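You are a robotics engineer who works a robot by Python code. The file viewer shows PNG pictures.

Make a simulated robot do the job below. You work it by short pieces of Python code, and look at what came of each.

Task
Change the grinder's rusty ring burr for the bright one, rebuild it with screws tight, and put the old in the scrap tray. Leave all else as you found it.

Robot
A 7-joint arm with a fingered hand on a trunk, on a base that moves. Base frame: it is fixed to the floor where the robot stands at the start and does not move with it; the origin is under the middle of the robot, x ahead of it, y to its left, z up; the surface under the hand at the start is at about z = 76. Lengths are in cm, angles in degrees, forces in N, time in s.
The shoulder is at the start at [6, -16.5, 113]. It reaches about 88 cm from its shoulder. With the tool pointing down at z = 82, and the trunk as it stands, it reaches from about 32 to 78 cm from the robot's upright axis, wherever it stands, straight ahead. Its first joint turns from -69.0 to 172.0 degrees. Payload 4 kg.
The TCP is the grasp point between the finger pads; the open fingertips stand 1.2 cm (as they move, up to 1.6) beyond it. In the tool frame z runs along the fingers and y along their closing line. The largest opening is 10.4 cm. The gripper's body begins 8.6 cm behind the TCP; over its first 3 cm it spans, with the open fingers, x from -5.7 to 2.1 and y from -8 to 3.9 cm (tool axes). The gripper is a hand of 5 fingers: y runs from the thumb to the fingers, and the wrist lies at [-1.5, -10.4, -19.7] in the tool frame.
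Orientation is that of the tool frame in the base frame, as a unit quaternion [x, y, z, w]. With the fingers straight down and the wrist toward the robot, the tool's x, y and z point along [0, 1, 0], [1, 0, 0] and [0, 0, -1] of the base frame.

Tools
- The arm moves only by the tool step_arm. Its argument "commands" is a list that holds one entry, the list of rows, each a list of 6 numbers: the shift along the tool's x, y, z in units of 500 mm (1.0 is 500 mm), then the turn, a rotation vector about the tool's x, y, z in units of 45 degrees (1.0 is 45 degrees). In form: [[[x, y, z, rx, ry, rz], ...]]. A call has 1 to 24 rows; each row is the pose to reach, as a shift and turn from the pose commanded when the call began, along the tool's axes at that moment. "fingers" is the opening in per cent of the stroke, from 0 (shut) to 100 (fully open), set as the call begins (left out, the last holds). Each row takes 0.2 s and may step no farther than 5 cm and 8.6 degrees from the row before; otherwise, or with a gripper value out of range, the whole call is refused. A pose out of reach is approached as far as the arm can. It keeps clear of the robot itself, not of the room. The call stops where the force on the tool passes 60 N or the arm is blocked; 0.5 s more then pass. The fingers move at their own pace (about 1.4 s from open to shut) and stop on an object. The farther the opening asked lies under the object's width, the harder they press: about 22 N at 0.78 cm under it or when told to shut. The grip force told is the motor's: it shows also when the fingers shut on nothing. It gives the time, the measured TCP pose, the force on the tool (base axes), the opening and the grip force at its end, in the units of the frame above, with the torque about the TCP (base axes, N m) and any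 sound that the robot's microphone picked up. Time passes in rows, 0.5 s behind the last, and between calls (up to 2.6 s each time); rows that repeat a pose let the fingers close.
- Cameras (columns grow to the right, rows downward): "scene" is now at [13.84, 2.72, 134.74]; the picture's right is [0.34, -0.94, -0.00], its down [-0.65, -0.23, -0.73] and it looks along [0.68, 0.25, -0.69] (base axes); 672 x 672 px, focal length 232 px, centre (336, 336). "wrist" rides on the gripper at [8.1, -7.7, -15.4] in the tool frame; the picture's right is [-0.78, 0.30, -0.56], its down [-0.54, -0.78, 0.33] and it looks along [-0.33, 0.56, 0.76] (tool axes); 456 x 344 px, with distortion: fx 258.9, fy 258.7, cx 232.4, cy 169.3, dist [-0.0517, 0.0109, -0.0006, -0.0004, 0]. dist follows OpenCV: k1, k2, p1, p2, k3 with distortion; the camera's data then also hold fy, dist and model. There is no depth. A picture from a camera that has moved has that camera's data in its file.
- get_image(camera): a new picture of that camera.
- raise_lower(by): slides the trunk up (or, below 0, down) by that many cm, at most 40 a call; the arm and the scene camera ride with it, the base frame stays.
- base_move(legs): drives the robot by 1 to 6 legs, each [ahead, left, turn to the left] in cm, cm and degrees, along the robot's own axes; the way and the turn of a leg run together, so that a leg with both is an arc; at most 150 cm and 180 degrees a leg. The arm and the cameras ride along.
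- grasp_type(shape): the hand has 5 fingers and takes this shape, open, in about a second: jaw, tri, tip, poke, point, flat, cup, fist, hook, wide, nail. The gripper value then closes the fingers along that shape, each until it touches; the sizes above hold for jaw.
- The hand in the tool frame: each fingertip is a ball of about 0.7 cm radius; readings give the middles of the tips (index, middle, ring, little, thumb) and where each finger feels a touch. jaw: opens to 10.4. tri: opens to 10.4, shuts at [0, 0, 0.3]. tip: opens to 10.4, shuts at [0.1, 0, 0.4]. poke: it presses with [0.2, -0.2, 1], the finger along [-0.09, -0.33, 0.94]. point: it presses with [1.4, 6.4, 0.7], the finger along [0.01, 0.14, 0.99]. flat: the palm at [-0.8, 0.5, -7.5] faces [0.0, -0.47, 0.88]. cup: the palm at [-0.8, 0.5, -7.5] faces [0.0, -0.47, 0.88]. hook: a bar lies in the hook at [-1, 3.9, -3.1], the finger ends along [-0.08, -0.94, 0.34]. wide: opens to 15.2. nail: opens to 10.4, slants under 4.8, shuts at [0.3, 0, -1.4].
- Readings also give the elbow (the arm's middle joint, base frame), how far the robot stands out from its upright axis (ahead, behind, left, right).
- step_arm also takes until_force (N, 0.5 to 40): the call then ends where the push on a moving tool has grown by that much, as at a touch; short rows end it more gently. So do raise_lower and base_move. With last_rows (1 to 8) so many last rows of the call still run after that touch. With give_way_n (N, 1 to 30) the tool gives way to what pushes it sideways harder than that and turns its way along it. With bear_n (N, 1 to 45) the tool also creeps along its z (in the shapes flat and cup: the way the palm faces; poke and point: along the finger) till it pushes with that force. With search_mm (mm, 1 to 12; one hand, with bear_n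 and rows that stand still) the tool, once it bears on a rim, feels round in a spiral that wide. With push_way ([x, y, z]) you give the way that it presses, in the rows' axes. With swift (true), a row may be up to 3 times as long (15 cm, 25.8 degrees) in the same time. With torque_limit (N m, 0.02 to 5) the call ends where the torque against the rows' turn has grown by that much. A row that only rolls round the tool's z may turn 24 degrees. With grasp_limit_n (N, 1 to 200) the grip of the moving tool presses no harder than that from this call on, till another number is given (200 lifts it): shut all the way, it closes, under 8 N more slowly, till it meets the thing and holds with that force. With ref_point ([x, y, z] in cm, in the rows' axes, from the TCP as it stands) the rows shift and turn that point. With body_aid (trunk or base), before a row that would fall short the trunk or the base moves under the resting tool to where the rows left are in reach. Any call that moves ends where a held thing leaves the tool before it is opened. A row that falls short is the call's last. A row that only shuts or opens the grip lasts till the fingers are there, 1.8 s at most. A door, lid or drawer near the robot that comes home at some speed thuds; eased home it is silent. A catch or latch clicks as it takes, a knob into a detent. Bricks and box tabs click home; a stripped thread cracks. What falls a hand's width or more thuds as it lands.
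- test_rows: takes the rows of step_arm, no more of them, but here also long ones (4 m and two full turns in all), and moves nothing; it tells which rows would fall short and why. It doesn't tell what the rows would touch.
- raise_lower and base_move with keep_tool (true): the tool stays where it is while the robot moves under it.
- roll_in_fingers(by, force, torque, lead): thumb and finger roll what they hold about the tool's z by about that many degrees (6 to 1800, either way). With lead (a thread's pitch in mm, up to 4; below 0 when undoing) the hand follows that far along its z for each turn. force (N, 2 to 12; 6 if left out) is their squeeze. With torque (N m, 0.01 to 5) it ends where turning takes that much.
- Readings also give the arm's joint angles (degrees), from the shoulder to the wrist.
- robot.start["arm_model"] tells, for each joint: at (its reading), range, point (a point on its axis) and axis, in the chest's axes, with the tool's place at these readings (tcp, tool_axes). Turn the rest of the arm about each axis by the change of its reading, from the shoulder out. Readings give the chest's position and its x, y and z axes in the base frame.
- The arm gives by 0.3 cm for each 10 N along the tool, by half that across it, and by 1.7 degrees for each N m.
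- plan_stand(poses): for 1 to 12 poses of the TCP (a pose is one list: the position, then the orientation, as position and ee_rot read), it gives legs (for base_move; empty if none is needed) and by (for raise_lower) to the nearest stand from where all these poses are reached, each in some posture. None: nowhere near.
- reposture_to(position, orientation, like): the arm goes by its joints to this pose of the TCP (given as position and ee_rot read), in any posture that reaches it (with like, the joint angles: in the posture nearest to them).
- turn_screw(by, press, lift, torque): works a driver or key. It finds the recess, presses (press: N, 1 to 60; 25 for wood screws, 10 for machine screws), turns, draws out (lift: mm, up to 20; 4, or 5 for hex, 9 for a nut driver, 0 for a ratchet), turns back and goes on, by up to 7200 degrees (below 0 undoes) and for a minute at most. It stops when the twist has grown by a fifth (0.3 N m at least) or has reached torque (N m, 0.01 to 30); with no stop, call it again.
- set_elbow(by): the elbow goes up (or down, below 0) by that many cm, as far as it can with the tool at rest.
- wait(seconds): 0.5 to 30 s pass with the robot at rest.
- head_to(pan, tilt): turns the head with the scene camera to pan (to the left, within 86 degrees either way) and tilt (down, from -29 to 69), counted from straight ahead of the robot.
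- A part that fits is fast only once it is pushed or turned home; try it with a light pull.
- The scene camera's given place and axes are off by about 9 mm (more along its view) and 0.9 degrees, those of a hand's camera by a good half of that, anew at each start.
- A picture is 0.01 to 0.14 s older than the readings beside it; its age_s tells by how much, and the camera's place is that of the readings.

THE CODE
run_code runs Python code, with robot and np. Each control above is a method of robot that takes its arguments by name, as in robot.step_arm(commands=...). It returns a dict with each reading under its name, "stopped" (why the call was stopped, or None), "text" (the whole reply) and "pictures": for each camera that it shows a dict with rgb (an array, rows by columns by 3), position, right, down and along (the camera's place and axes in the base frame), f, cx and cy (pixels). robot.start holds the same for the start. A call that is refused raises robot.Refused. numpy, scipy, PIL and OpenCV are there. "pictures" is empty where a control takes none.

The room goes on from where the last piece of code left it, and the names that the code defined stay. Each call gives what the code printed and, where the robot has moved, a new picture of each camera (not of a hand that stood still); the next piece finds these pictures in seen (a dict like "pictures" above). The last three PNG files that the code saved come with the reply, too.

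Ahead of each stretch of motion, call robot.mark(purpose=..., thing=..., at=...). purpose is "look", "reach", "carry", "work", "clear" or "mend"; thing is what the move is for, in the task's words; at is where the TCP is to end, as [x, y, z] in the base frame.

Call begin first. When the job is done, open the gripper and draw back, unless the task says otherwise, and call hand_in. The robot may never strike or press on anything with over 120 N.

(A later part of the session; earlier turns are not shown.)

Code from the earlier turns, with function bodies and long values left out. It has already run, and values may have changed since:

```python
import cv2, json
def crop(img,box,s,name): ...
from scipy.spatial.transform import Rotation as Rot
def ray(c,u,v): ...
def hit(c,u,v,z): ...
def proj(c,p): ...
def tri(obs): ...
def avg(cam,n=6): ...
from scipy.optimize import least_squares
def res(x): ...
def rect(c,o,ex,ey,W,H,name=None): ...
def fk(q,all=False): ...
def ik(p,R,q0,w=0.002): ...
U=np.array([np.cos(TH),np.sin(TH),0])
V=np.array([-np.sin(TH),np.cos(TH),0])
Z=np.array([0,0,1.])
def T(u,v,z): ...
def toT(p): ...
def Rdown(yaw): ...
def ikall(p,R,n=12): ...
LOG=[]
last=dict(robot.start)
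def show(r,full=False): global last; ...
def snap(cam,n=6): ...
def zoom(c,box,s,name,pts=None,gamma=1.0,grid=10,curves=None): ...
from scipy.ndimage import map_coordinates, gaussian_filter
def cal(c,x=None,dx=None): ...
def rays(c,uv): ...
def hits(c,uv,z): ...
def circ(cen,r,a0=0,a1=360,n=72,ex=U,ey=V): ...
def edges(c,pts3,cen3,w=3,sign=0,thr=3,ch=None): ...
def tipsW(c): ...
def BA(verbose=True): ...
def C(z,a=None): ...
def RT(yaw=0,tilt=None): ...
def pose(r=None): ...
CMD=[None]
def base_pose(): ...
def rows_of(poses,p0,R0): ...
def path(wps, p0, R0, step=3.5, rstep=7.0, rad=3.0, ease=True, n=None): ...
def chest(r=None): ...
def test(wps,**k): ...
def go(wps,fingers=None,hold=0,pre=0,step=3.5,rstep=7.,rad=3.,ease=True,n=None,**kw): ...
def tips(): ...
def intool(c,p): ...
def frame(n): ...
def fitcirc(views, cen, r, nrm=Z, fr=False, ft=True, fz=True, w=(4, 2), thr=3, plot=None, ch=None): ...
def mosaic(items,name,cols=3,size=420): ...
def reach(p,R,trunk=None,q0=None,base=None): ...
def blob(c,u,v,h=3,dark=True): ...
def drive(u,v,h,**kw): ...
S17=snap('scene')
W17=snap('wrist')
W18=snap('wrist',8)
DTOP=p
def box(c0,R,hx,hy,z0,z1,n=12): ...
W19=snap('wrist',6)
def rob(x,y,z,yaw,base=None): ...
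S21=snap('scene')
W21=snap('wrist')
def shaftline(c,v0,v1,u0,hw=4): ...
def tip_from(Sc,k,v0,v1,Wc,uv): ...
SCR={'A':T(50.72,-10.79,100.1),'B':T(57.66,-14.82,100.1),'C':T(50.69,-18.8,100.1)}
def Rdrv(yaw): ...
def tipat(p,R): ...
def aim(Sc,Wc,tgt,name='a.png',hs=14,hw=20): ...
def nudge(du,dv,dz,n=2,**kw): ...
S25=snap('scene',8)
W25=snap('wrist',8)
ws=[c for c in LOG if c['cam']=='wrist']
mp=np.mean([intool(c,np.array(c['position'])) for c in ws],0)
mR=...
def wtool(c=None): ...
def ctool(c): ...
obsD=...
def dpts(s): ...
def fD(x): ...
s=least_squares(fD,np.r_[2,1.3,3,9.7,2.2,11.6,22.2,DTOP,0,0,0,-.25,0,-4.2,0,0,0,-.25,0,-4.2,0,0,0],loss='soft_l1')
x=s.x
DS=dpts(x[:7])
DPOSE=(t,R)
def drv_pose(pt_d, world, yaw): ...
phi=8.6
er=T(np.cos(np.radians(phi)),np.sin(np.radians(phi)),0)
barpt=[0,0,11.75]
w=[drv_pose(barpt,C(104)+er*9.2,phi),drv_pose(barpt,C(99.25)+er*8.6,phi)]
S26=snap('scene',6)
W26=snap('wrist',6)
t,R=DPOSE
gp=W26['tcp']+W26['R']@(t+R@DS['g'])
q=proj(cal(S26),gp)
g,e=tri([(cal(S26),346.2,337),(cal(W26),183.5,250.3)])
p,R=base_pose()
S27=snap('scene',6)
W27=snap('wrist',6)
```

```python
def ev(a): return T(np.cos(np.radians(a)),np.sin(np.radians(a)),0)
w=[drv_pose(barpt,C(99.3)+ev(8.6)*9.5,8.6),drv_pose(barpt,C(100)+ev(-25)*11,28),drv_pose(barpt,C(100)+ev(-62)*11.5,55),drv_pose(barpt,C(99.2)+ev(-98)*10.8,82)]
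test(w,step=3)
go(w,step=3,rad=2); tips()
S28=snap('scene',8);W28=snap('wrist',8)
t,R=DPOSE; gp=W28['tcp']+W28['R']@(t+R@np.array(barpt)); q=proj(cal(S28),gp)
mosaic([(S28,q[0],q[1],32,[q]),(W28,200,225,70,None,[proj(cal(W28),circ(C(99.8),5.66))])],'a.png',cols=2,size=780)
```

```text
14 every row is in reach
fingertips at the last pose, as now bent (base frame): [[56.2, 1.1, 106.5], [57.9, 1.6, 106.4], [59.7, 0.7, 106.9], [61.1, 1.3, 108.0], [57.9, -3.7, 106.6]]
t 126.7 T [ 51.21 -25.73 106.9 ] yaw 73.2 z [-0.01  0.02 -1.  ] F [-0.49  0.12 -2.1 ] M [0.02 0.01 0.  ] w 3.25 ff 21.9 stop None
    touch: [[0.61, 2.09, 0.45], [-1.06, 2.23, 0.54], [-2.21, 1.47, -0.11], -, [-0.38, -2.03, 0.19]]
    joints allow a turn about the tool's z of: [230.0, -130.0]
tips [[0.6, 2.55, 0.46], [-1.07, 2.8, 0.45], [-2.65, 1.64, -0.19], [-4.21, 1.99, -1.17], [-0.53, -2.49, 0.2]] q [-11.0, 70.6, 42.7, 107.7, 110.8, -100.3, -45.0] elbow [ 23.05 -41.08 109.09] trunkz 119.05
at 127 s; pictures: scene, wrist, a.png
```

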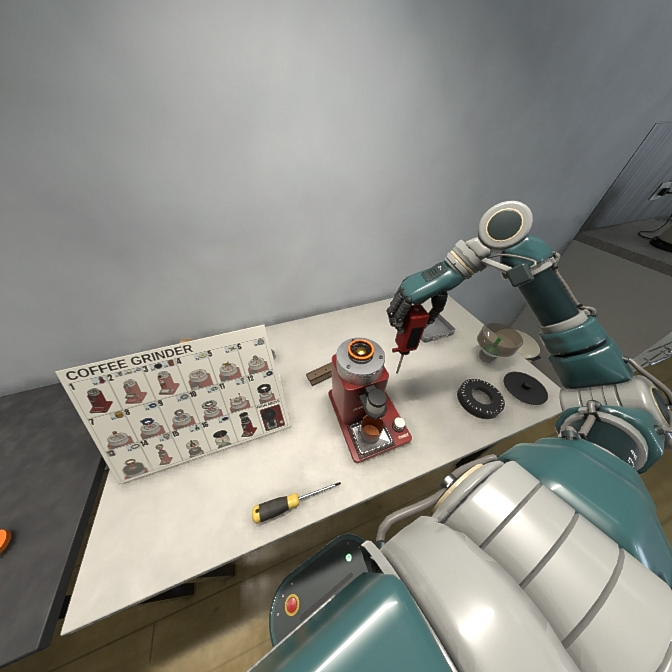

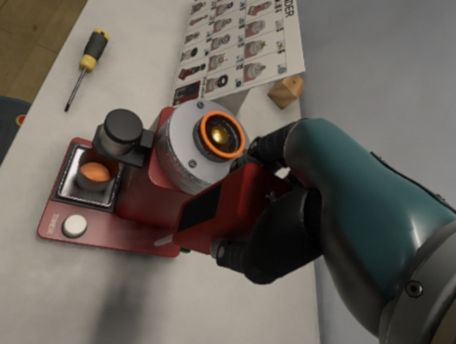

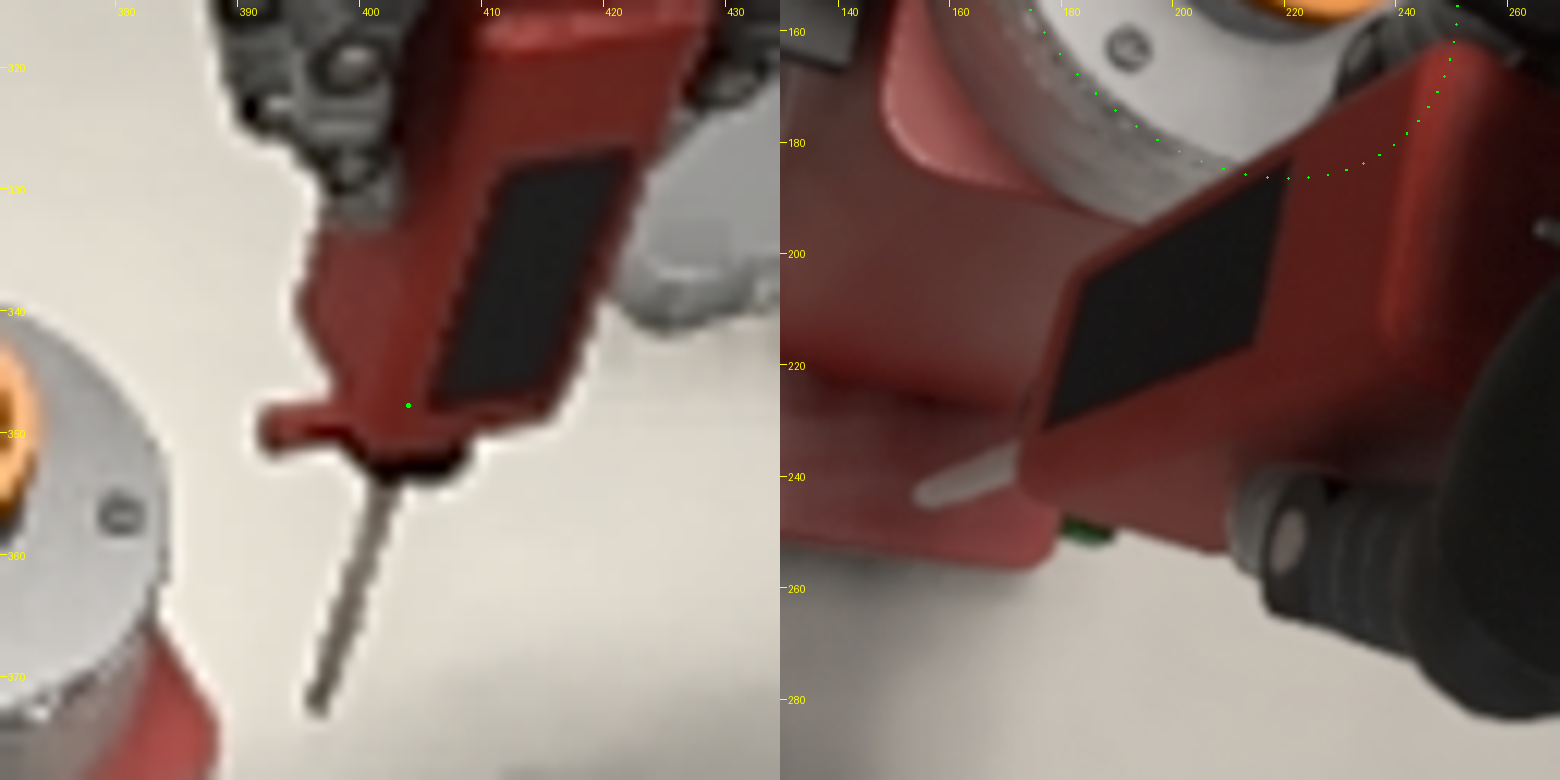

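```python
def fitdrv(obs,prior=None):
    t0,R0=prior or DPOSE
    def f(x):
        t=t0+x[:3];R=Rot.from_rotvec(x[3:]).as_matrix()@R0; r=[x[:3]/[.5,.25,.4],x[3:]/.15]
        for c,o,s in obs:
            cc=ctool(c)
            for n,uv in o.items(): r.append((proj(cc,t+R@np.array(DS[n]))-uv)/s)
        return np.concatenate(r)
    s=least_squares(f,np.zeros(6),loss='soft_l1'); t=t0+s.x[:3];R=Rot.from_rotvec(s.x[3:]).as_matrix()@R0
    print('driver top',t,'rot',np.degrees(Rot.from_matrix(R).as_rotvec()),'tip',t+R@DS['t'],'rms %.2f'%np.sqrt(np.mean(s.fun[6:]**2)))
    return t,R
def padcorners(c,guess):
    # the dark pad's four edges, fitted as lines in the red channel
    g=c['rgb'].astype(float); g=g[...,0]-g[...,1]*.5-g[...,2]*.5+.3*g.mean(2); G=np.array(guess,float); cen=G.mean(0)
    for w in (3.5,2):
        L=[]
        for i in range(4):
            a,b=G[i],G[(i+1)%4]; t=(b-a)/np.linalg.norm(b-a); n=np.array([t[1],-t[0]]); n*=np.sign(n@(a-cen)); pts=[]
            for f in np.linspace(.15,.85,12):
                s=np.arange(-w,w+.01,.1); q=a+(b-a)*f+s[:,None]*n; F=lambda q:map_coordinates(g,[q[:,1],q[:,0]],order=1)
                dg=gaussian_filter(F(q+.6*n)-F(q-.6*n),3); pts.append(q[dg.argmax()])
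            vx,vy,x0,y0=cv2.fitLine(np.array(pts,np.float32),cv2.DIST_HUBER,0,.01,.01).ravel(); L.append(np.cross([x0,y0,1],[x0+vx,y0+vy,1]))
        G=np.array([(lambda p:p[:2]/p[2])(np.cross(L[i-1],L[i])) for i in range(4)])
    return dict(zip(('p1','p2','p3','p4'),map(tuple,G.round(2))))
def padguess(): 
    t,R=DPOSE; return proj(wtool(),np.array([t+R@np.array(DS[k]) for k in('p1','p2','p3','p4')]))
print(padcorners(W25,padguess())); pc=padcorners(W28,padguess()); print(pc)
DPOSE=fitdrv([(W28,{**pc,'t':(153.2,243.5),'x':(271.5,198.2)},.6),(S28,{'t':(396.3,373),'p1':(411.7,328.5),'p2':(422.3,326.5),'p3':(414,347),'p4':(405.5,347.6)},.8)])
t,R=DPOSE
for L in (2,2.5,3,3.5): print(L,proj(ctool(S28),t+R@np.array([0,L,11.75])))
```

```text
{'p1': (np.float64(222.0), np.float64(183.16)), 'p2': (np.float64(215.11), np.float64(216.97)), 'p3': (np.float64(175.38), np.float64(232.56)), 'p4': (np.float64(183.62), np.float64(204.72))}
{'p1': (np.float64(221.73), np.float64(182.69)), 'p2': (np.float64(215.07), np.float64(216.21)), 'p3': (np.float64(176.31), np.float64(232.19)), 'p4': (np.float64(183.97), np.float64(204.62))}
driver top [-0.36  0.37 -4.36] rot [ 1.53  0.19 -8.56] tip [-0.33 -0.22 17.71] rms 0.73
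2 [396.14 348.92]
2.5 [394.16 349.26]
3 [392.17 349.6 ]
3.5 [390.18 349.94]
at 127 s; pictures: none, as the robot has not moved
```

```python
go([drv_pose(barpt,C(99.1)+ev(-98)*9.3,82)],n=2)
go([drv_pose(barpt,C(99.1)+ev(-98)*7.35,82)],n=8,ease=False,until_force=8); tips()
S29=snap('scene',6);W29=snap('wrist',6)
mosaic([(S29,390,350,32),(W29,200,225,70,None,[proj(cal(W29),circ(C(99.8),5.66))])],'a.png',cols=2,size=780)
```

```text
t 127.6 T [ 51.33 -24.07 106.68] yaw 73.6 z [-0.01  0.03 -1.  ] F [ 0.23 -0.22 -3.9 ] M [ 0.01  0.   -0.03] w 3.25 ff 22.1 stop None
    touch: [[0.6, 2.01, 0.4], [-1.11, 2.38, 0.52], [-2.17, 1.51, -0.07], -, [-0.43, -2.12, 0.23]]
    joints allow a turn about the tool's z of: [230.0, -130.0]
t 129.5 T [ 51.59 -22.31 106.8 ] yaw 73.6 z [-0.01  0.02 -1.  ] F [-0.49 -1.98 -2.3 ] M [-0.18  0.03  0.03] w 3.2 ff 22.2 stop None
    touch: [[0.62, 2.04, 0.34], [-1.14, 2.12, 0.52], [-2.04, 1.42, -0.1], -, [-0.25, -2.1, 0.31]]
    joints allow a turn about the tool's z of: [220.0, -140.0]
    heard: click
tips [[0.63, 2.41, 0.37], [-1.04, 2.68, 0.5], [-2.79, 1.5, -0.05], [-4.21, 1.99, -1.17], [-0.35, -2.59, 0.31]] q [-9.9, 73.1, 37.7, 111.4, 111.8, -94.7, -41.4] elbow [ 23.82 -41.59 110.32] trunkz 119.05
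at 129 s; pictures: scene, wrist, a.png
```

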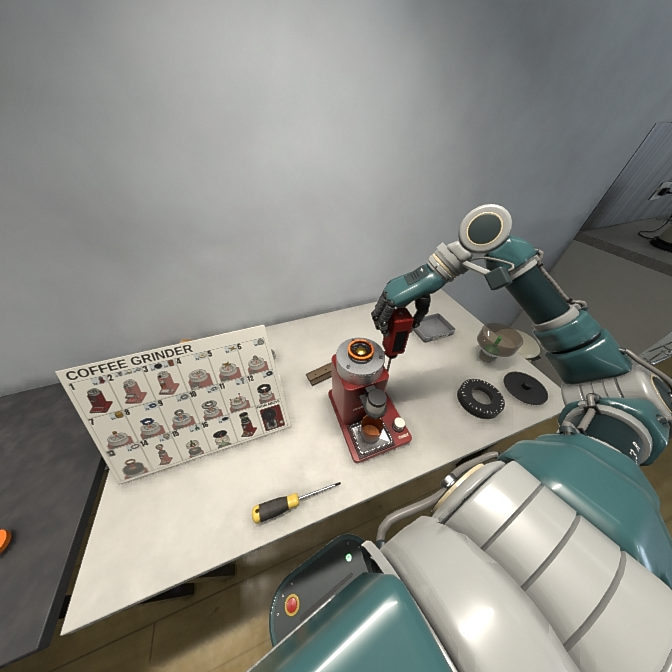

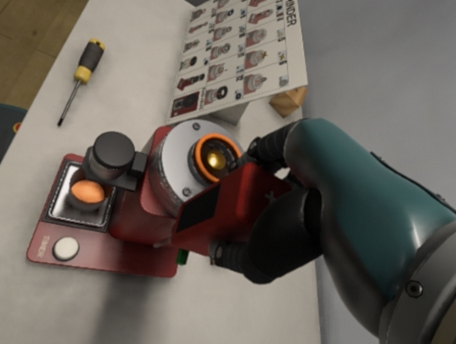

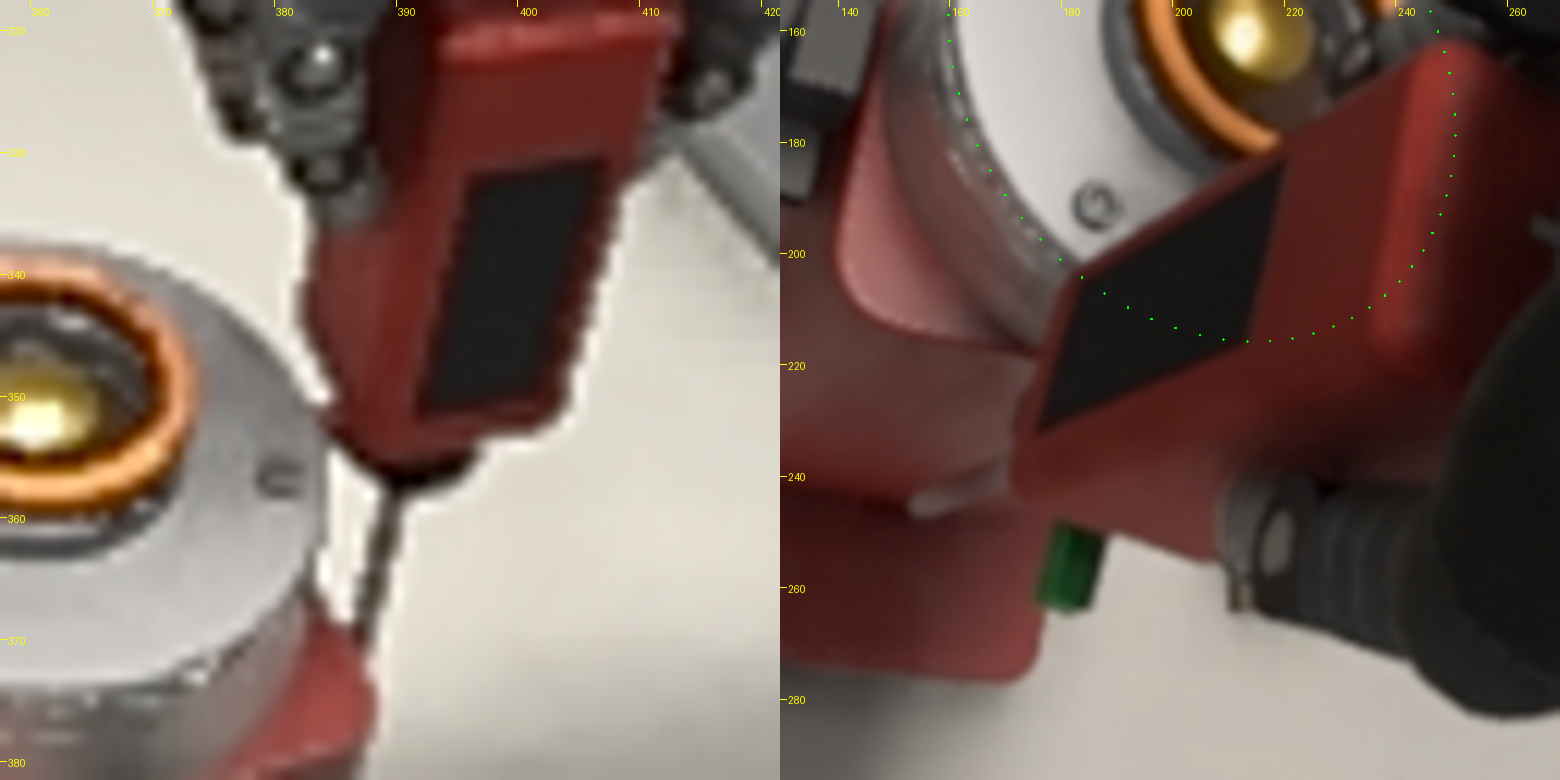

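```python
YW=45.
def tipz(p,yaw=None): return drv_pose(DS['t'],p,YW if yaw is None else yaw)
robot.mark(purpose='reach',thing='right plate screw',at=tipz(SCR['C']+Z*.6)[0].tolist())
w=[drv_pose(barpt,C(100)+ev(-98)*9.2,82),tipz(C(102.5)+ev(-104)*8.8,55),tipz(SCR['C']+Z*3),tipz(SCR['C']+Z*1.6)]
go(w,step=2.5,rad=1.2); tips()
S30=snap('scene',8);W30=snap('wrist',8)
def tipnow(c): t,R=DPOSE; return c['tcp']+c['R']@(t+R@np.array(DS['t']))
def aim(Sc,Wc,tgt,name='a.png',hs=14,hw=20,gain=1):
    t=tipnow(Wc); print('tip',toT(t),'target',toT(tgt))
    it=[]
    for c,h in ((Sc,hs),(Wc,hw)):
        q=proj(cal(c),np.array([t,tgt]))
        if c['cam']=='wrist': q[0]=proj(wtool(),intool(Wc,t))
        print(q.round(1).tolist()); it.append((c,q[1,0],q[1,1],h,q))
    mosaic(it,name,cols=2,size=700)
pc=padcorners(W30,padguess()); print(pc)
aim(S30,W30,SCR['C'])
```

```text
t 132.1 T [ 50.58 -18.47 119.46] yaw 36.6 z [ 0.    0.01 -1.  ] F [-0.36  0.17 -4.5 ] M [-0.01 -0.03  0.  ] w 3.2 ff 22.3 stop None
    touch: [[0.59, 1.99, 0.36], [-1.07, 2.33, 0.5], [-2.23, 1.48, -0.14], -, [-0.26, -2.13, 0.17]]
    joints allow a turn about the tool's z of: [180.0, -160.0]
tips [[0.63, 2.41, 0.37], [-1.04, 2.68, 0.5], [-2.89, 1.48, -0.08], [-4.21, 1.99, -1.17], [-0.39, -2.52, 0.23]] q [-3.1, 86.3, 48.1, 120.7, 106.8, -92.9, 9.0] elbow [ 25.12 -42.12 118.23] trunkz 119.05
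{'p1': (np.float64(221.69), np.float64(182.84)), 'p2': (np.float64(214.62), np.float64(216.79)), 'p3': (np.float64(176.53), np.float64(231.72)), 'p4': (np.float64(177.73), np.float64(208.18))}
tip [ 50.6  -18.64 101.74] target [ 50.69 -18.8  100.1 ]
[[381.1, 351.9], [380.6, 356.1]]
[[153.3, 243.6], [150.8, 244.7]]
at 132 s; pictures: scene, wrist, a.png
```

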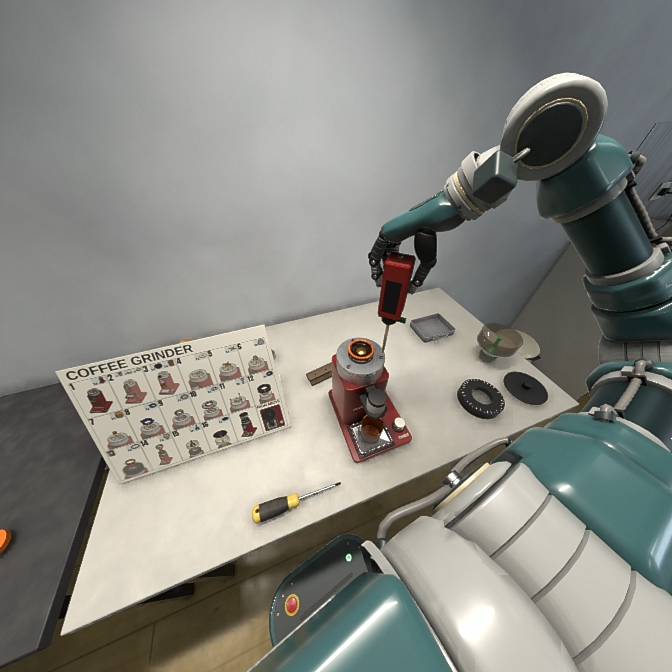

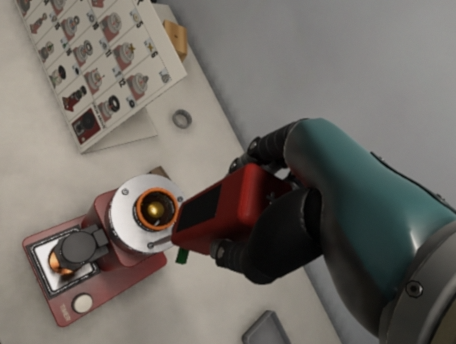

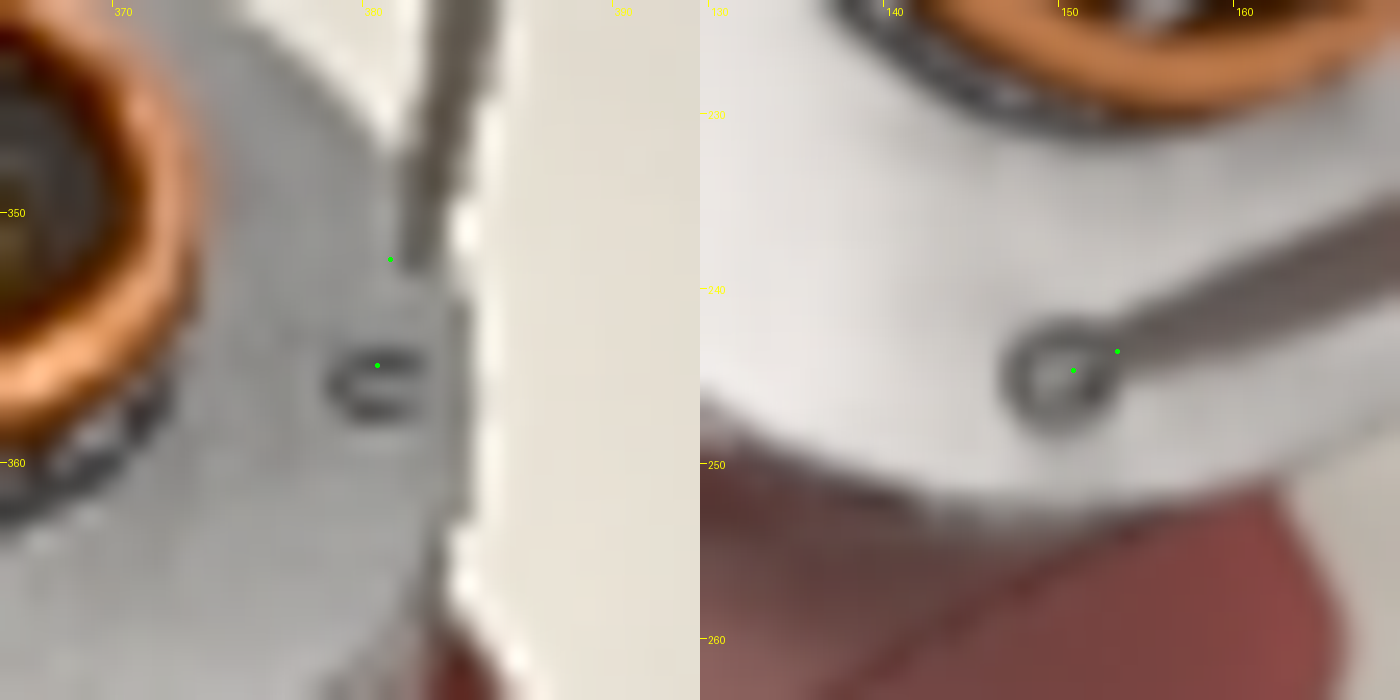

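```python
def offset(Sc,Wc,tgt,s_tip,s_tgt,w_tip,w_tgt,h=None,sh=.3):
    J=[];b=[]
    for c,a,t in ((Sc,s_tip,s_tgt),(Wc,w_tip,w_tgt)):
        if a is None: continue
        cc=cal(c); J.append(np.array([(proj(cc,tgt+e*.1)-proj(cc,tgt))/.1 for e in(U,V,Z)]).T/.4); b+=list((np.array(a)-t)/.4)
    J=np.vstack(J)
    if h is not None: J=np.vstack([J,[0,0,1/sh]]); b.append(h/sh)
    x=np.linalg.lstsq(J,np.array(b),rcond=None)[0]; print('tip - target',x,'res',(J@x-b).round(1)); return x
x=offset(S30,W30,SCR['C'],(382,352.4),(380.7,356.6),(153,244),(150.2,244.9),1.55)
nudge(-x[0],-x[1],0.65-x[2],n=2)
S31=snap('scene',8);W31=snap('wrist',8)
aim(S31,W31,SCR['C'])
```

```text
tip - target [-0.15  0.01  1.64] res [-0.1  0.1  0.1  0.1  0.3]
t 132.8 T [ 50.69 -18.42 118.64] yaw 36.6 z [-0.    0.01 -1.  ] F [ 0.24 -0.67 -3.7 ] M [-0.02 -0.   -0.01] w 3.2 ff 22.3 stop None
    touch: [[0.6, 1.97, 0.41], [-1.07, 2.32, 0.52], [-2.24, 1.36, -0.08], -, [-0.26, -2.11, 0.2]]
    joints allow a turn about the tool's z of: [180.0, -160.0]
tip [ 50.69 -18.62 100.92] target [ 50.69 -18.8  100.1 ]
[[380.4, 354.0], [380.6, 356.1]]
[[153.3, 243.6], [150.9, 245.0]]
at 133 s; pictures: scene, wrist, a.png
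```

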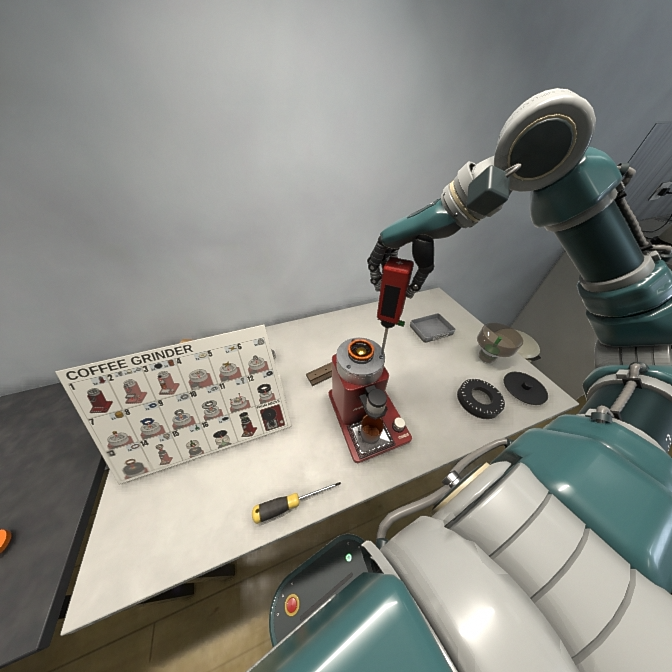

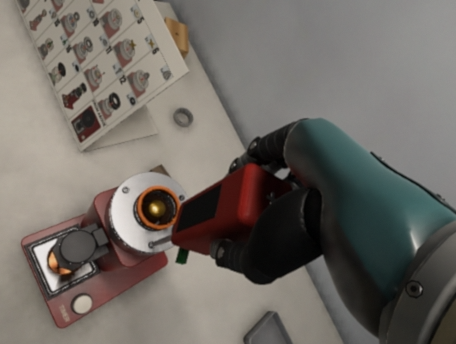

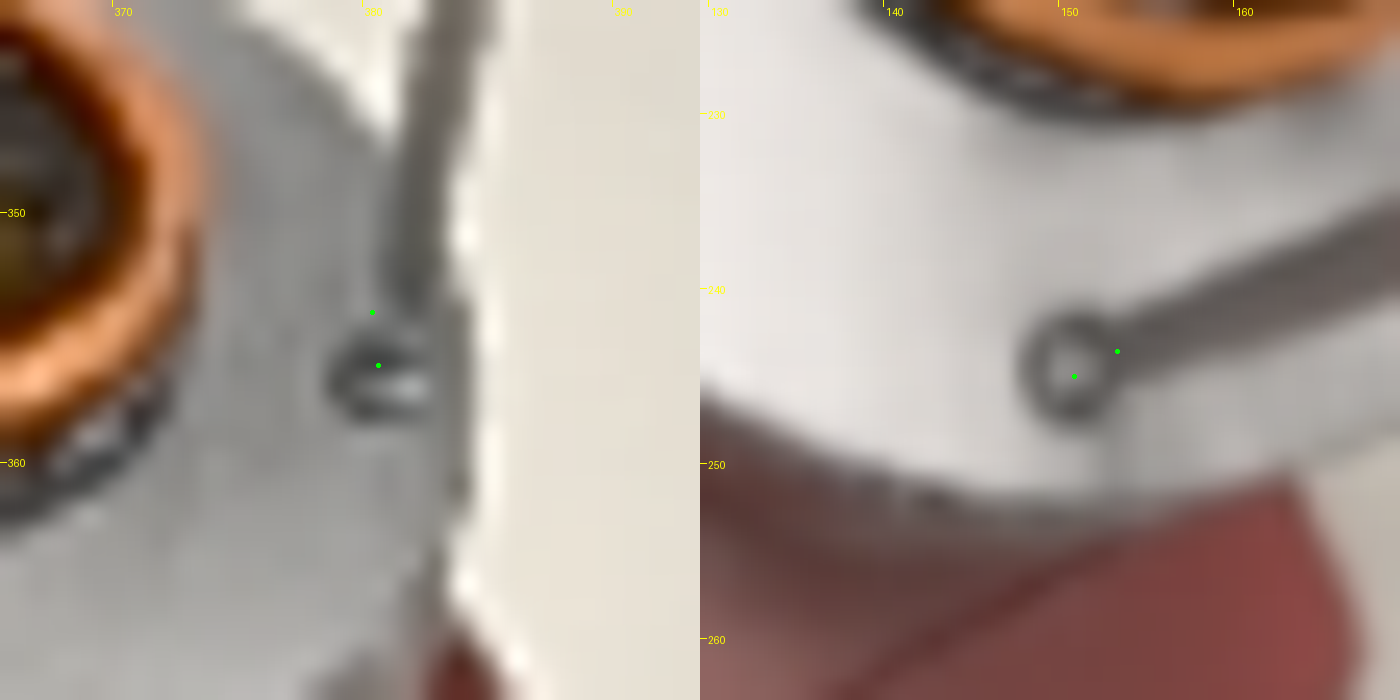

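```python
offset(S31,W31,SCR['C'],(381.7,354.2),(380.7,356.6),(153,244),(151,244.5),.75)
AIM_C=base_pose()
robot.mark(purpose='work',thing='right plate screw',at=list(last['position']))
r=show(robot.turn_screw(by=-7200,press=11,lift=4)); CMD[0]=None
S32=snap('scene',8);W32=snap('wrist',8)
aim(S32,W32,SCR['C'])
```

```text
tip - target [-0.04 -0.04  0.89] res [-0.7 -0.  -0.   0.4  0.5]
t 153.1 T [ 50.57 -18.85 117.99] yaw 36.3 z [ 0.01  0.04 -1.  ] F [-0.01  0.67 -3.7 ] M [0. 0. 0.] w 3.2 ff 21.9 stop it comes no further out
    touch: [[0.66, 2.14, 0.39], [-1.14, 2.19, 0.51], [-2.14, 1.43, -0.05], -, [-0.01, -2.02, 0.3]]
    turned: 0.0
    stopped: it comes no further out
tip [ 50.75 -18.6  100.27] target [ 50.69 -18.8  100.1 ]
[[379.8, 355.7], [380.6, 356.1]]
[[153.3, 243.6], [151.4, 245.5]]
at 153 s; pictures: scene, wrist, a.png
```

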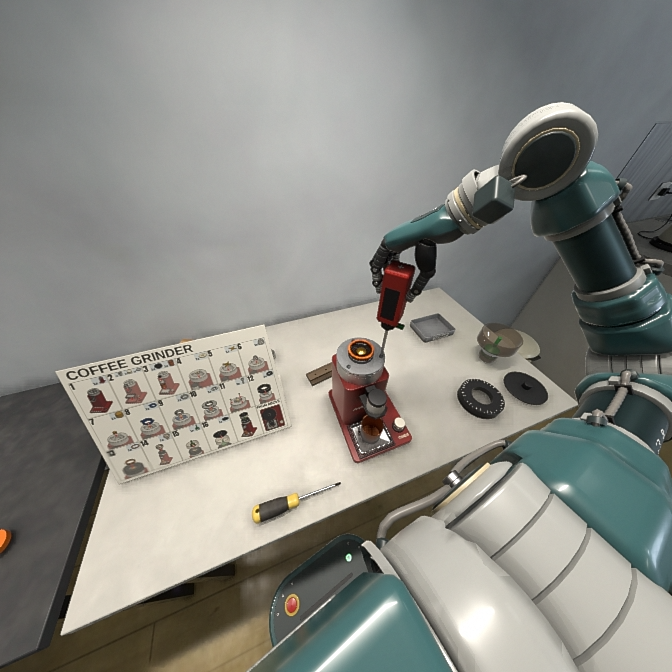

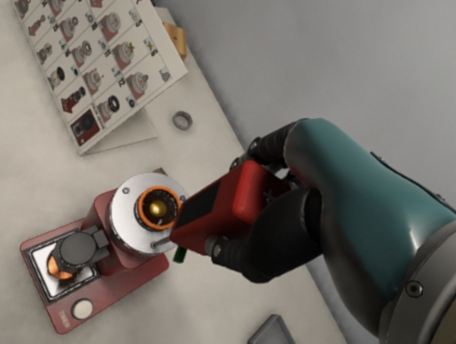

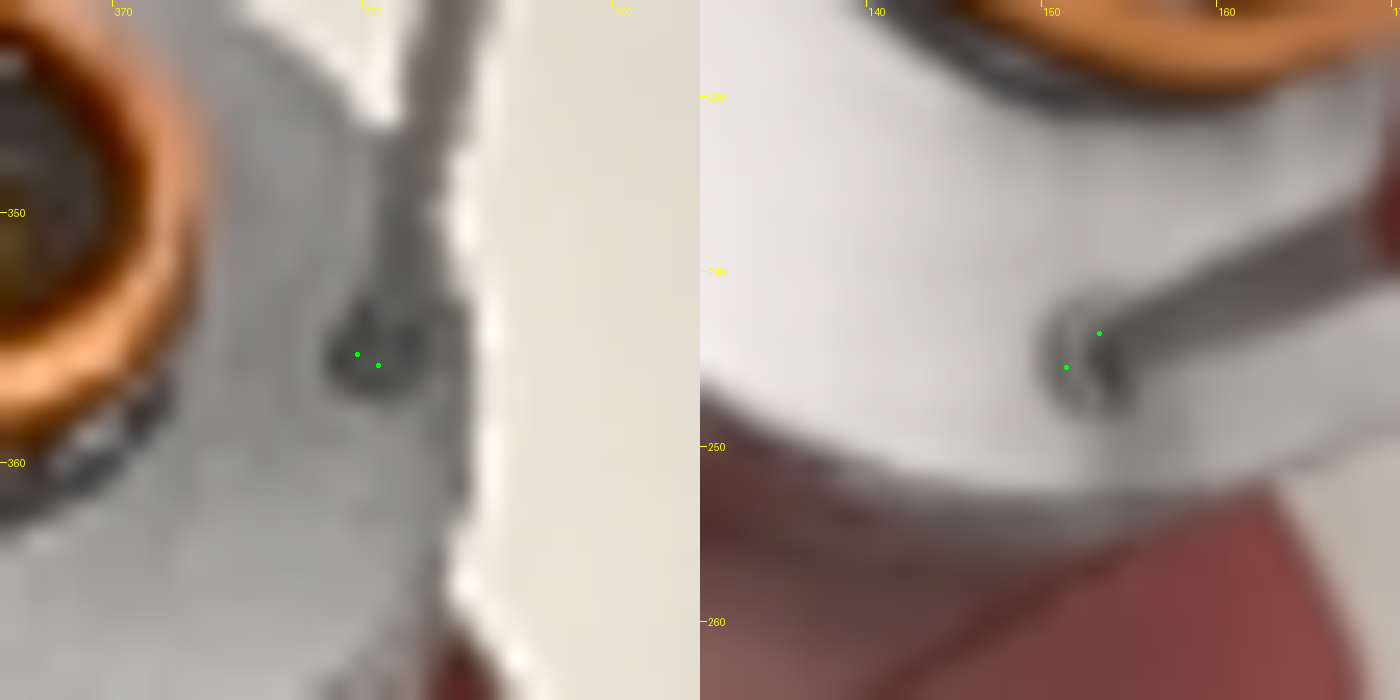

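```python
robot.mark(purpose='carry',thing='right plate screw',at=T(68.5,-14.4,97).tolist())
p,R=pose()
go([(p+Z*3.2,R)],n=8); tips()
S33=snap('scene',8);W33=snap('wrist',8)
mosaic([(S33,382,350,16),(W33,153,245,22)],'a.png',cols=2,size=700)
```

```text
t 155.0 T [ 50.56 -18.87 121.37] yaw 36.4 z [ 0.01  0.04 -1.  ] F [-0.64  0.52 -3.2 ] M [ 0.02  0.01 -0.01] w 3.2 ff 22.2 stop None
    touch: [[0.54, 2.09, 0.43], [-1.08, 2.21, 0.47], [-2.1, 1.47, -0.12], -, [0.0, -1.98, 0.24]]
    joints allow a turn about the tool's z of: [180.0, -160.0]
tips [[0.58, 2.45, 0.41], [-1.04, 2.68, 0.5], [-2.68, 1.36, -0.1], [-4.21, 1.99, -1.17], [-0.03, -2.47, 0.33]] q [-0.7, 87.4, 47.7, 118.2, 108.7, -93.3, 8.4] elbow [ 25.29 -41.95 119.04] trunkz 119.05
at 155 s; pictures: scene, wrist, a.png
```

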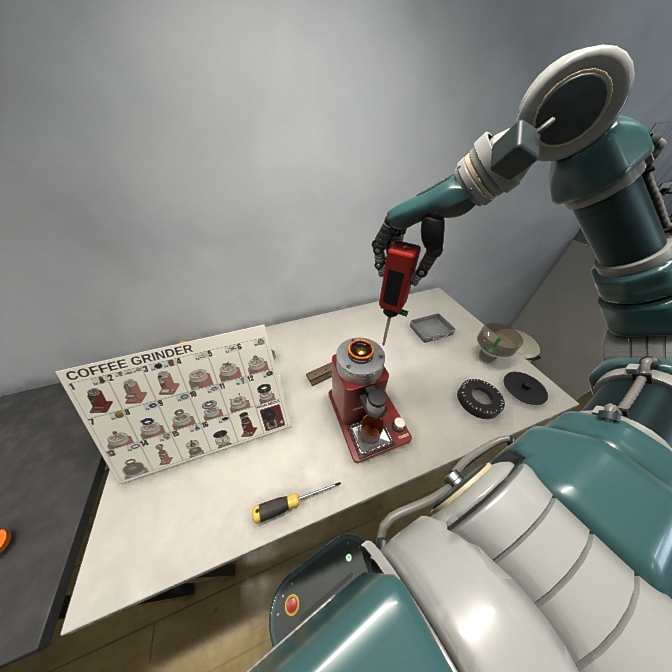

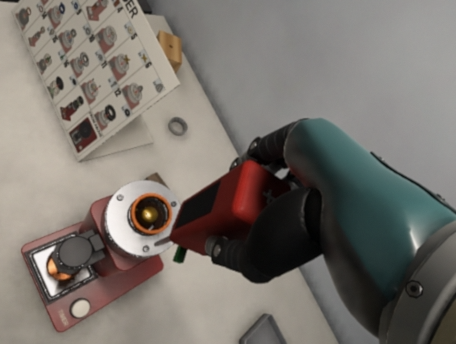

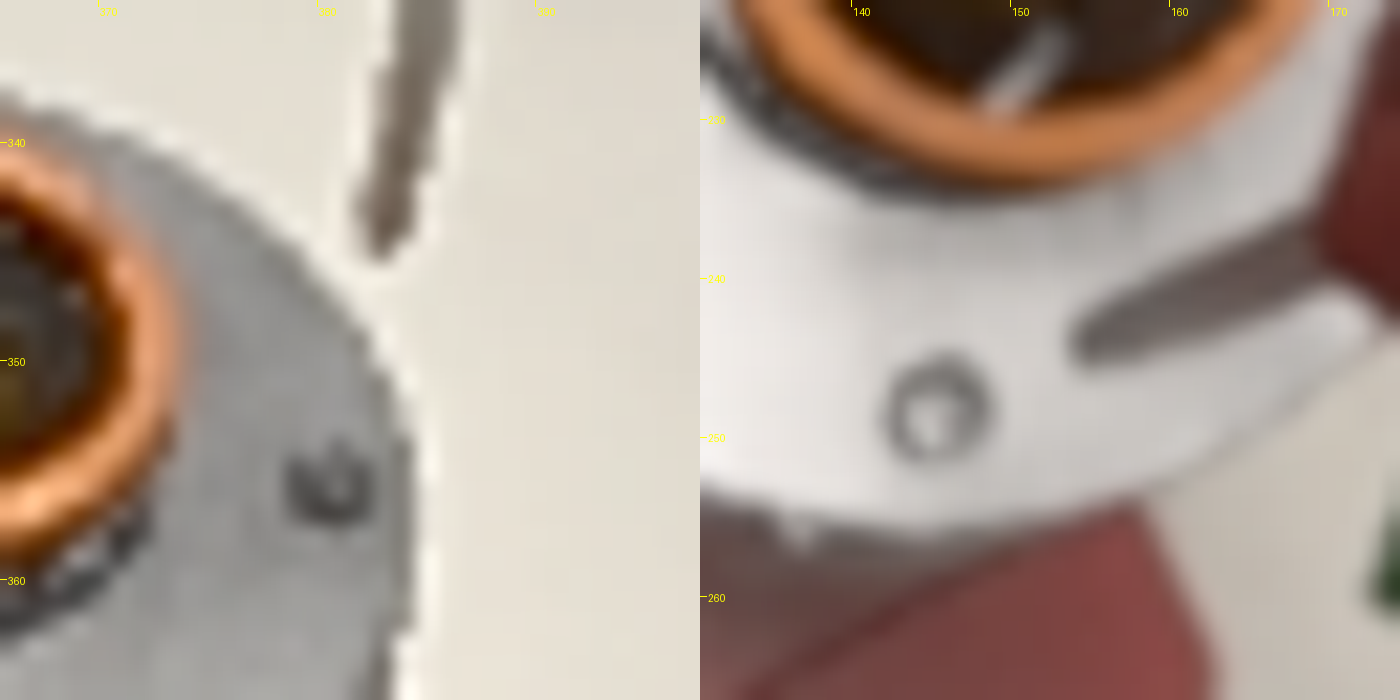

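```python
G0=[(222,181.3),(210,211.5),(174.5,228.5),(186,202.9)]
pc=padcorners(W33,G0);print(pc)
mosaic([(W33,215,215,70,np.array(list(pc.values()))),(S33,395,295,55)],'a.png',cols=2,size=750)
p,e=tri([(cal(S33),380.7,355.5),(cal(W33),145.7,248.2)]);print(toT(p),e)
p,e=tri([(cal(S30),380.7,356.6),(cal(W30),150.2,244.9)]);print(toT(p),e)
p,e=tri([(cal(S33),382.9,345.4),(cal(W33),153.7,244.7)]);print(toT(p),e,intool(W33,p))
```

```text
{'p1': (np.float64(220.84), np.float64(179.64)), 'p2': (np.float64(210.79), np.float64(211.62)), 'p3': (np.float64(174.76), np.float64(228.67)), 'p4': (np.float64(184.34), np.float64(199.99))}
[ 50.73 -18.81 100.3 ] [[-0.0, -0.0], [-0.0, 0.0]]
[ 50.62 -18.79 100.02] [[-0.0, -0.0], [-0.0, 0.1]]
[ 50.73 -18.82 103.71] [[-0.1, -0.0], [-0.1, 0.1]] [-0.53 -0.37 17.65]
at 155 s; pictures: a.png
```

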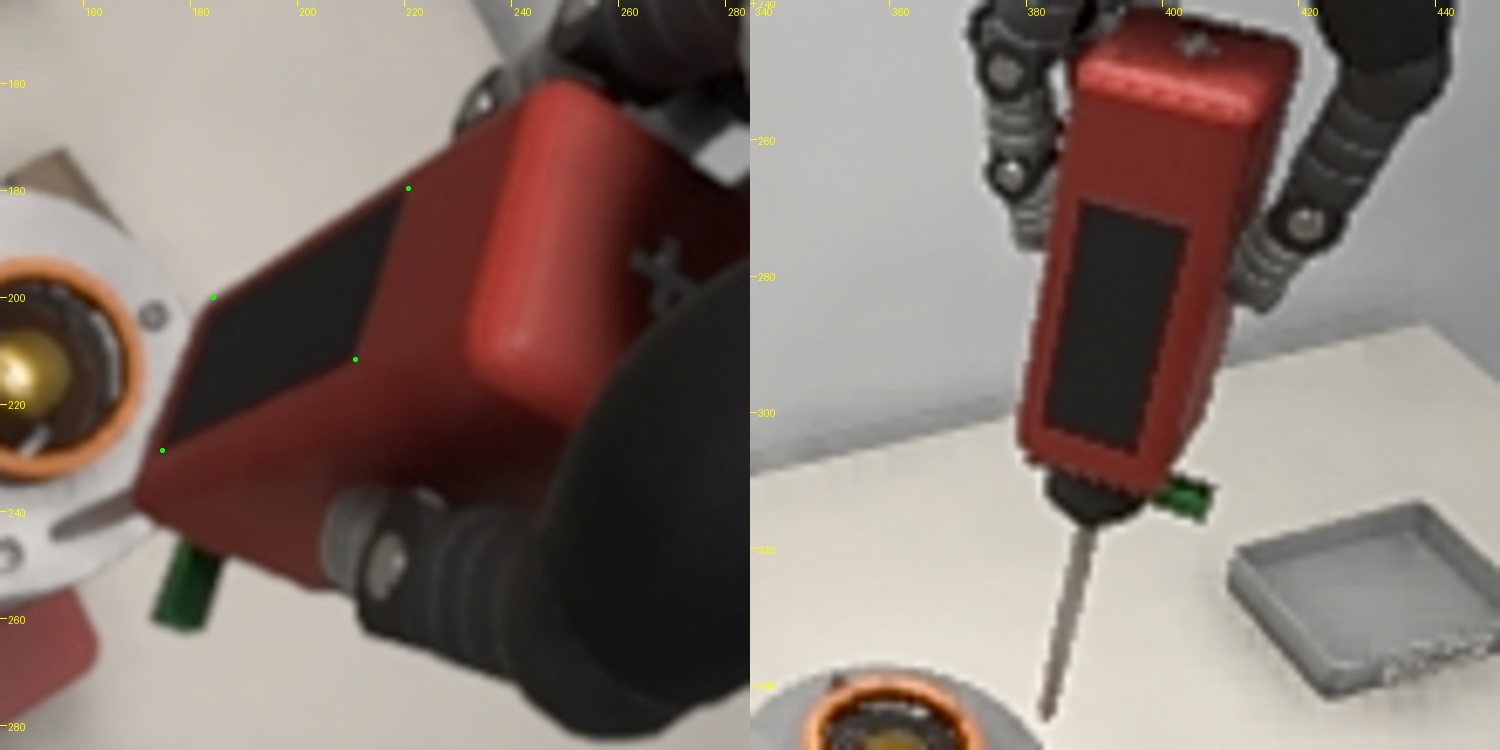

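```python
DPOSE=fitdrv([(W33,{'p1':(220.8,180.8),'p2':(210.8,211.6),'p3':(174.8,228.7),'p4':(185.3,202),'t':(153.7,244.7),'x':(268.3,195.8)},.6),(S33,{'t':(382.9,345.4),'p1':(388.2,268.7),'p2':(403.5,273.3),'p3':(396,306),'p4':(382.3,301.5),'x':(405.3,246)},.8)])
t,R=DPOSE; print('driver axis',toT(W33['R']@R[:,2]))
robot.mark(purpose='work',thing='right plate screw',at=(pose()[0]-Z*3).tolist())
nudge(0,0,-2.85,n=3)
r=show(robot.turn_screw(by=-7200,press=18,lift=4)); CMD[0]=None
S34=snap('scene',8);W34=snap('wrist',8)
mosaic([(S34,382,350,16),(W34,153,245,22)],'a.png',cols=2,size=700)
```

```text
driver top [-0.07  0.33 -4.38] rot [ 1.68 -1.02 -2.52] tip [-0.48 -0.31 17.69] rms 0.95
driver axis [-0.    0.01 -1.  ]
t 156.0 T [ 50.54 -18.88 118.48] yaw 36.4 z [ 0.01  0.04 -1.  ] F [ 0.28 -0.58 -2.9 ] M [ 0.01 -0.    0.01] w 3.2 ff 21.4 stop None
    touch: [[0.65, 2.09, 0.36], [-1.08, 2.2, 0.47], [-2.04, 1.58, -0.11], -, [0.05, -2.1, 0.32]]
    joints allow a turn about the tool's z of: [180.0, -160.0]
t 178.6 T [ 50.6  -19.22 118.1 ] yaw 36.1 z [ 0.02  0.07 -1.  ] F [-0.88 -0.47 -3.2 ] M [ 0.02  0.02 -0.04] w 3.23 ff 22.2 stop it comes no further out
    touch: [[0.58, 2.16, 0.42], [-1.15, 2.17, 0.5], [-2.14, 1.53, -0.07], -, [-0.01, -1.95, 0.35]]
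    turned: 0.0
    stopped: it comes no further out
at 179 s; pictures: scene, wrist, a.png
```

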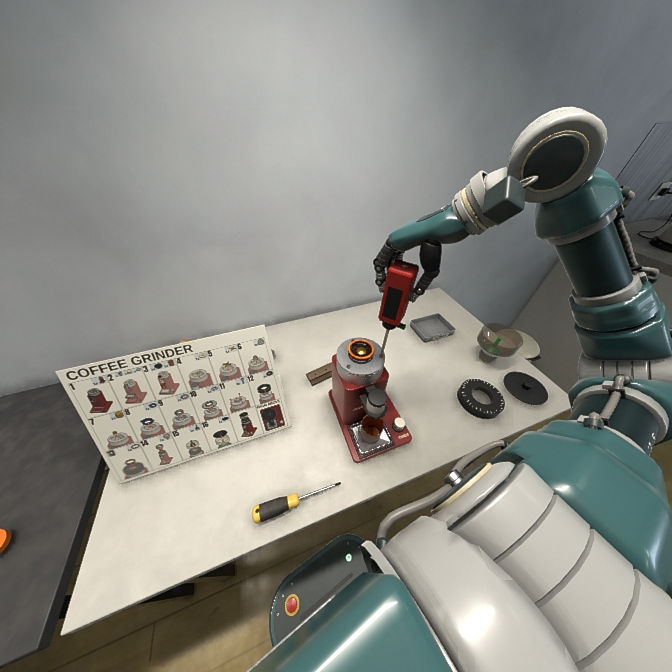

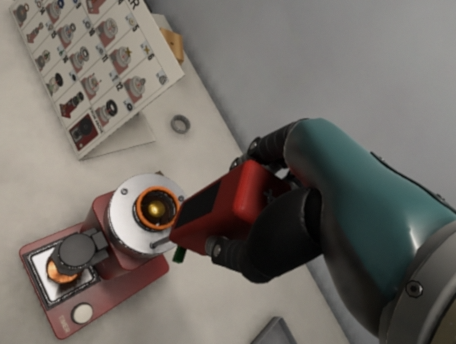

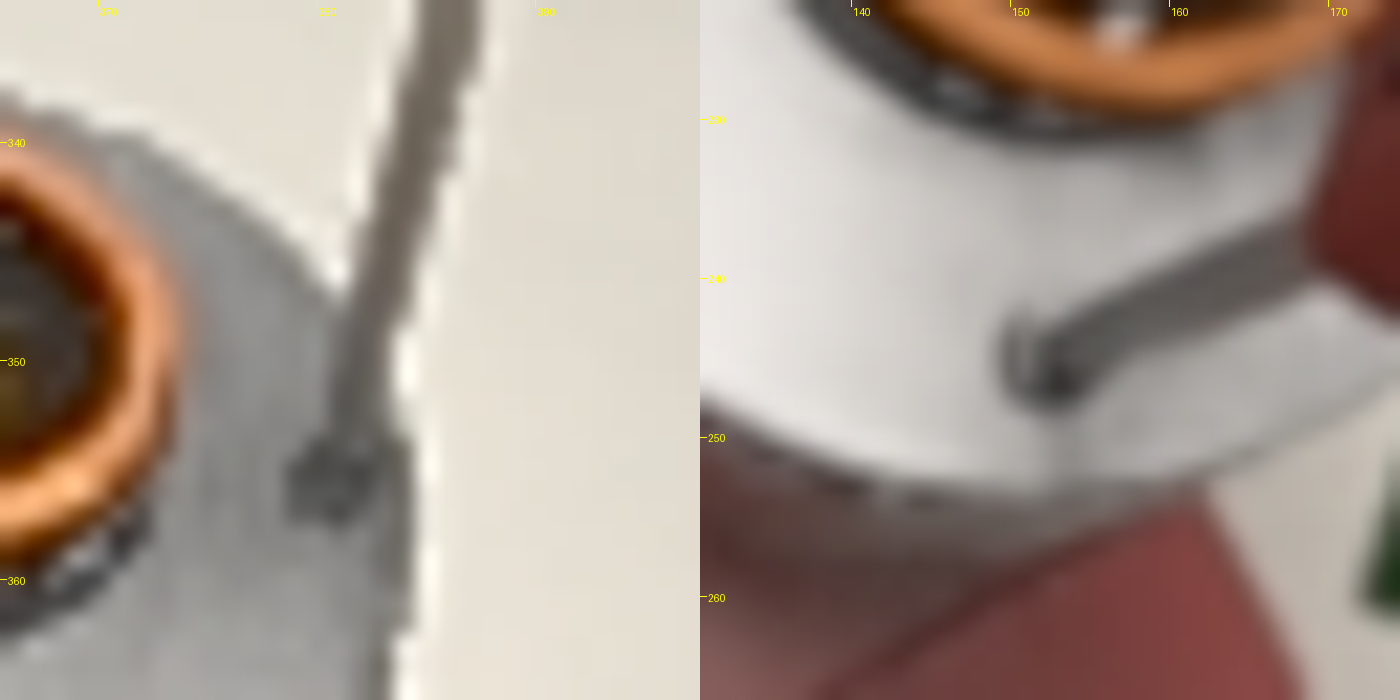

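```python
pc=padcorners(W34,G0);print(pc)
tp=tipnow(W34); print(toT(tp))
YW=39.
go([tipz(tp+Z*.45)],n=2)
S35=snap('scene',6);W35=snap('wrist',6)
mosaic([(S35,382,350,16),(W35,153,245,22)],'a.png',cols=2,size=700)
```

```text
{'p1': (np.float64(220.93), np.float64(180.56)), 'p2': (np.float64(211.22), np.float64(211.19)), 'p3': (np.float64(170.79), np.float64(230.39)), 'p4': (np.float64(182.75), np.float64(200.74))}
[ 50.97 -18.6  100.42]
t 179.4 T [ 50.62 -18.68 118.44] yaw 36.4 z [ 0.01  0.03 -1.  ] F [-0.06  0.8  -3.5 ] M [-0.01 -0.05  0.03] w 3.23 ff 22.1 stop None
    touch: [[0.63, 2.1, 0.46], [-1.14, 2.15, 0.39], [-2.16, 1.43, 0.0], -, [-0.04, -2.03, 0.3]]
    joints allow a turn about the tool's z of: [180.0, -170.0]
at 179 s; pictures: scene, wrist, a.png
```

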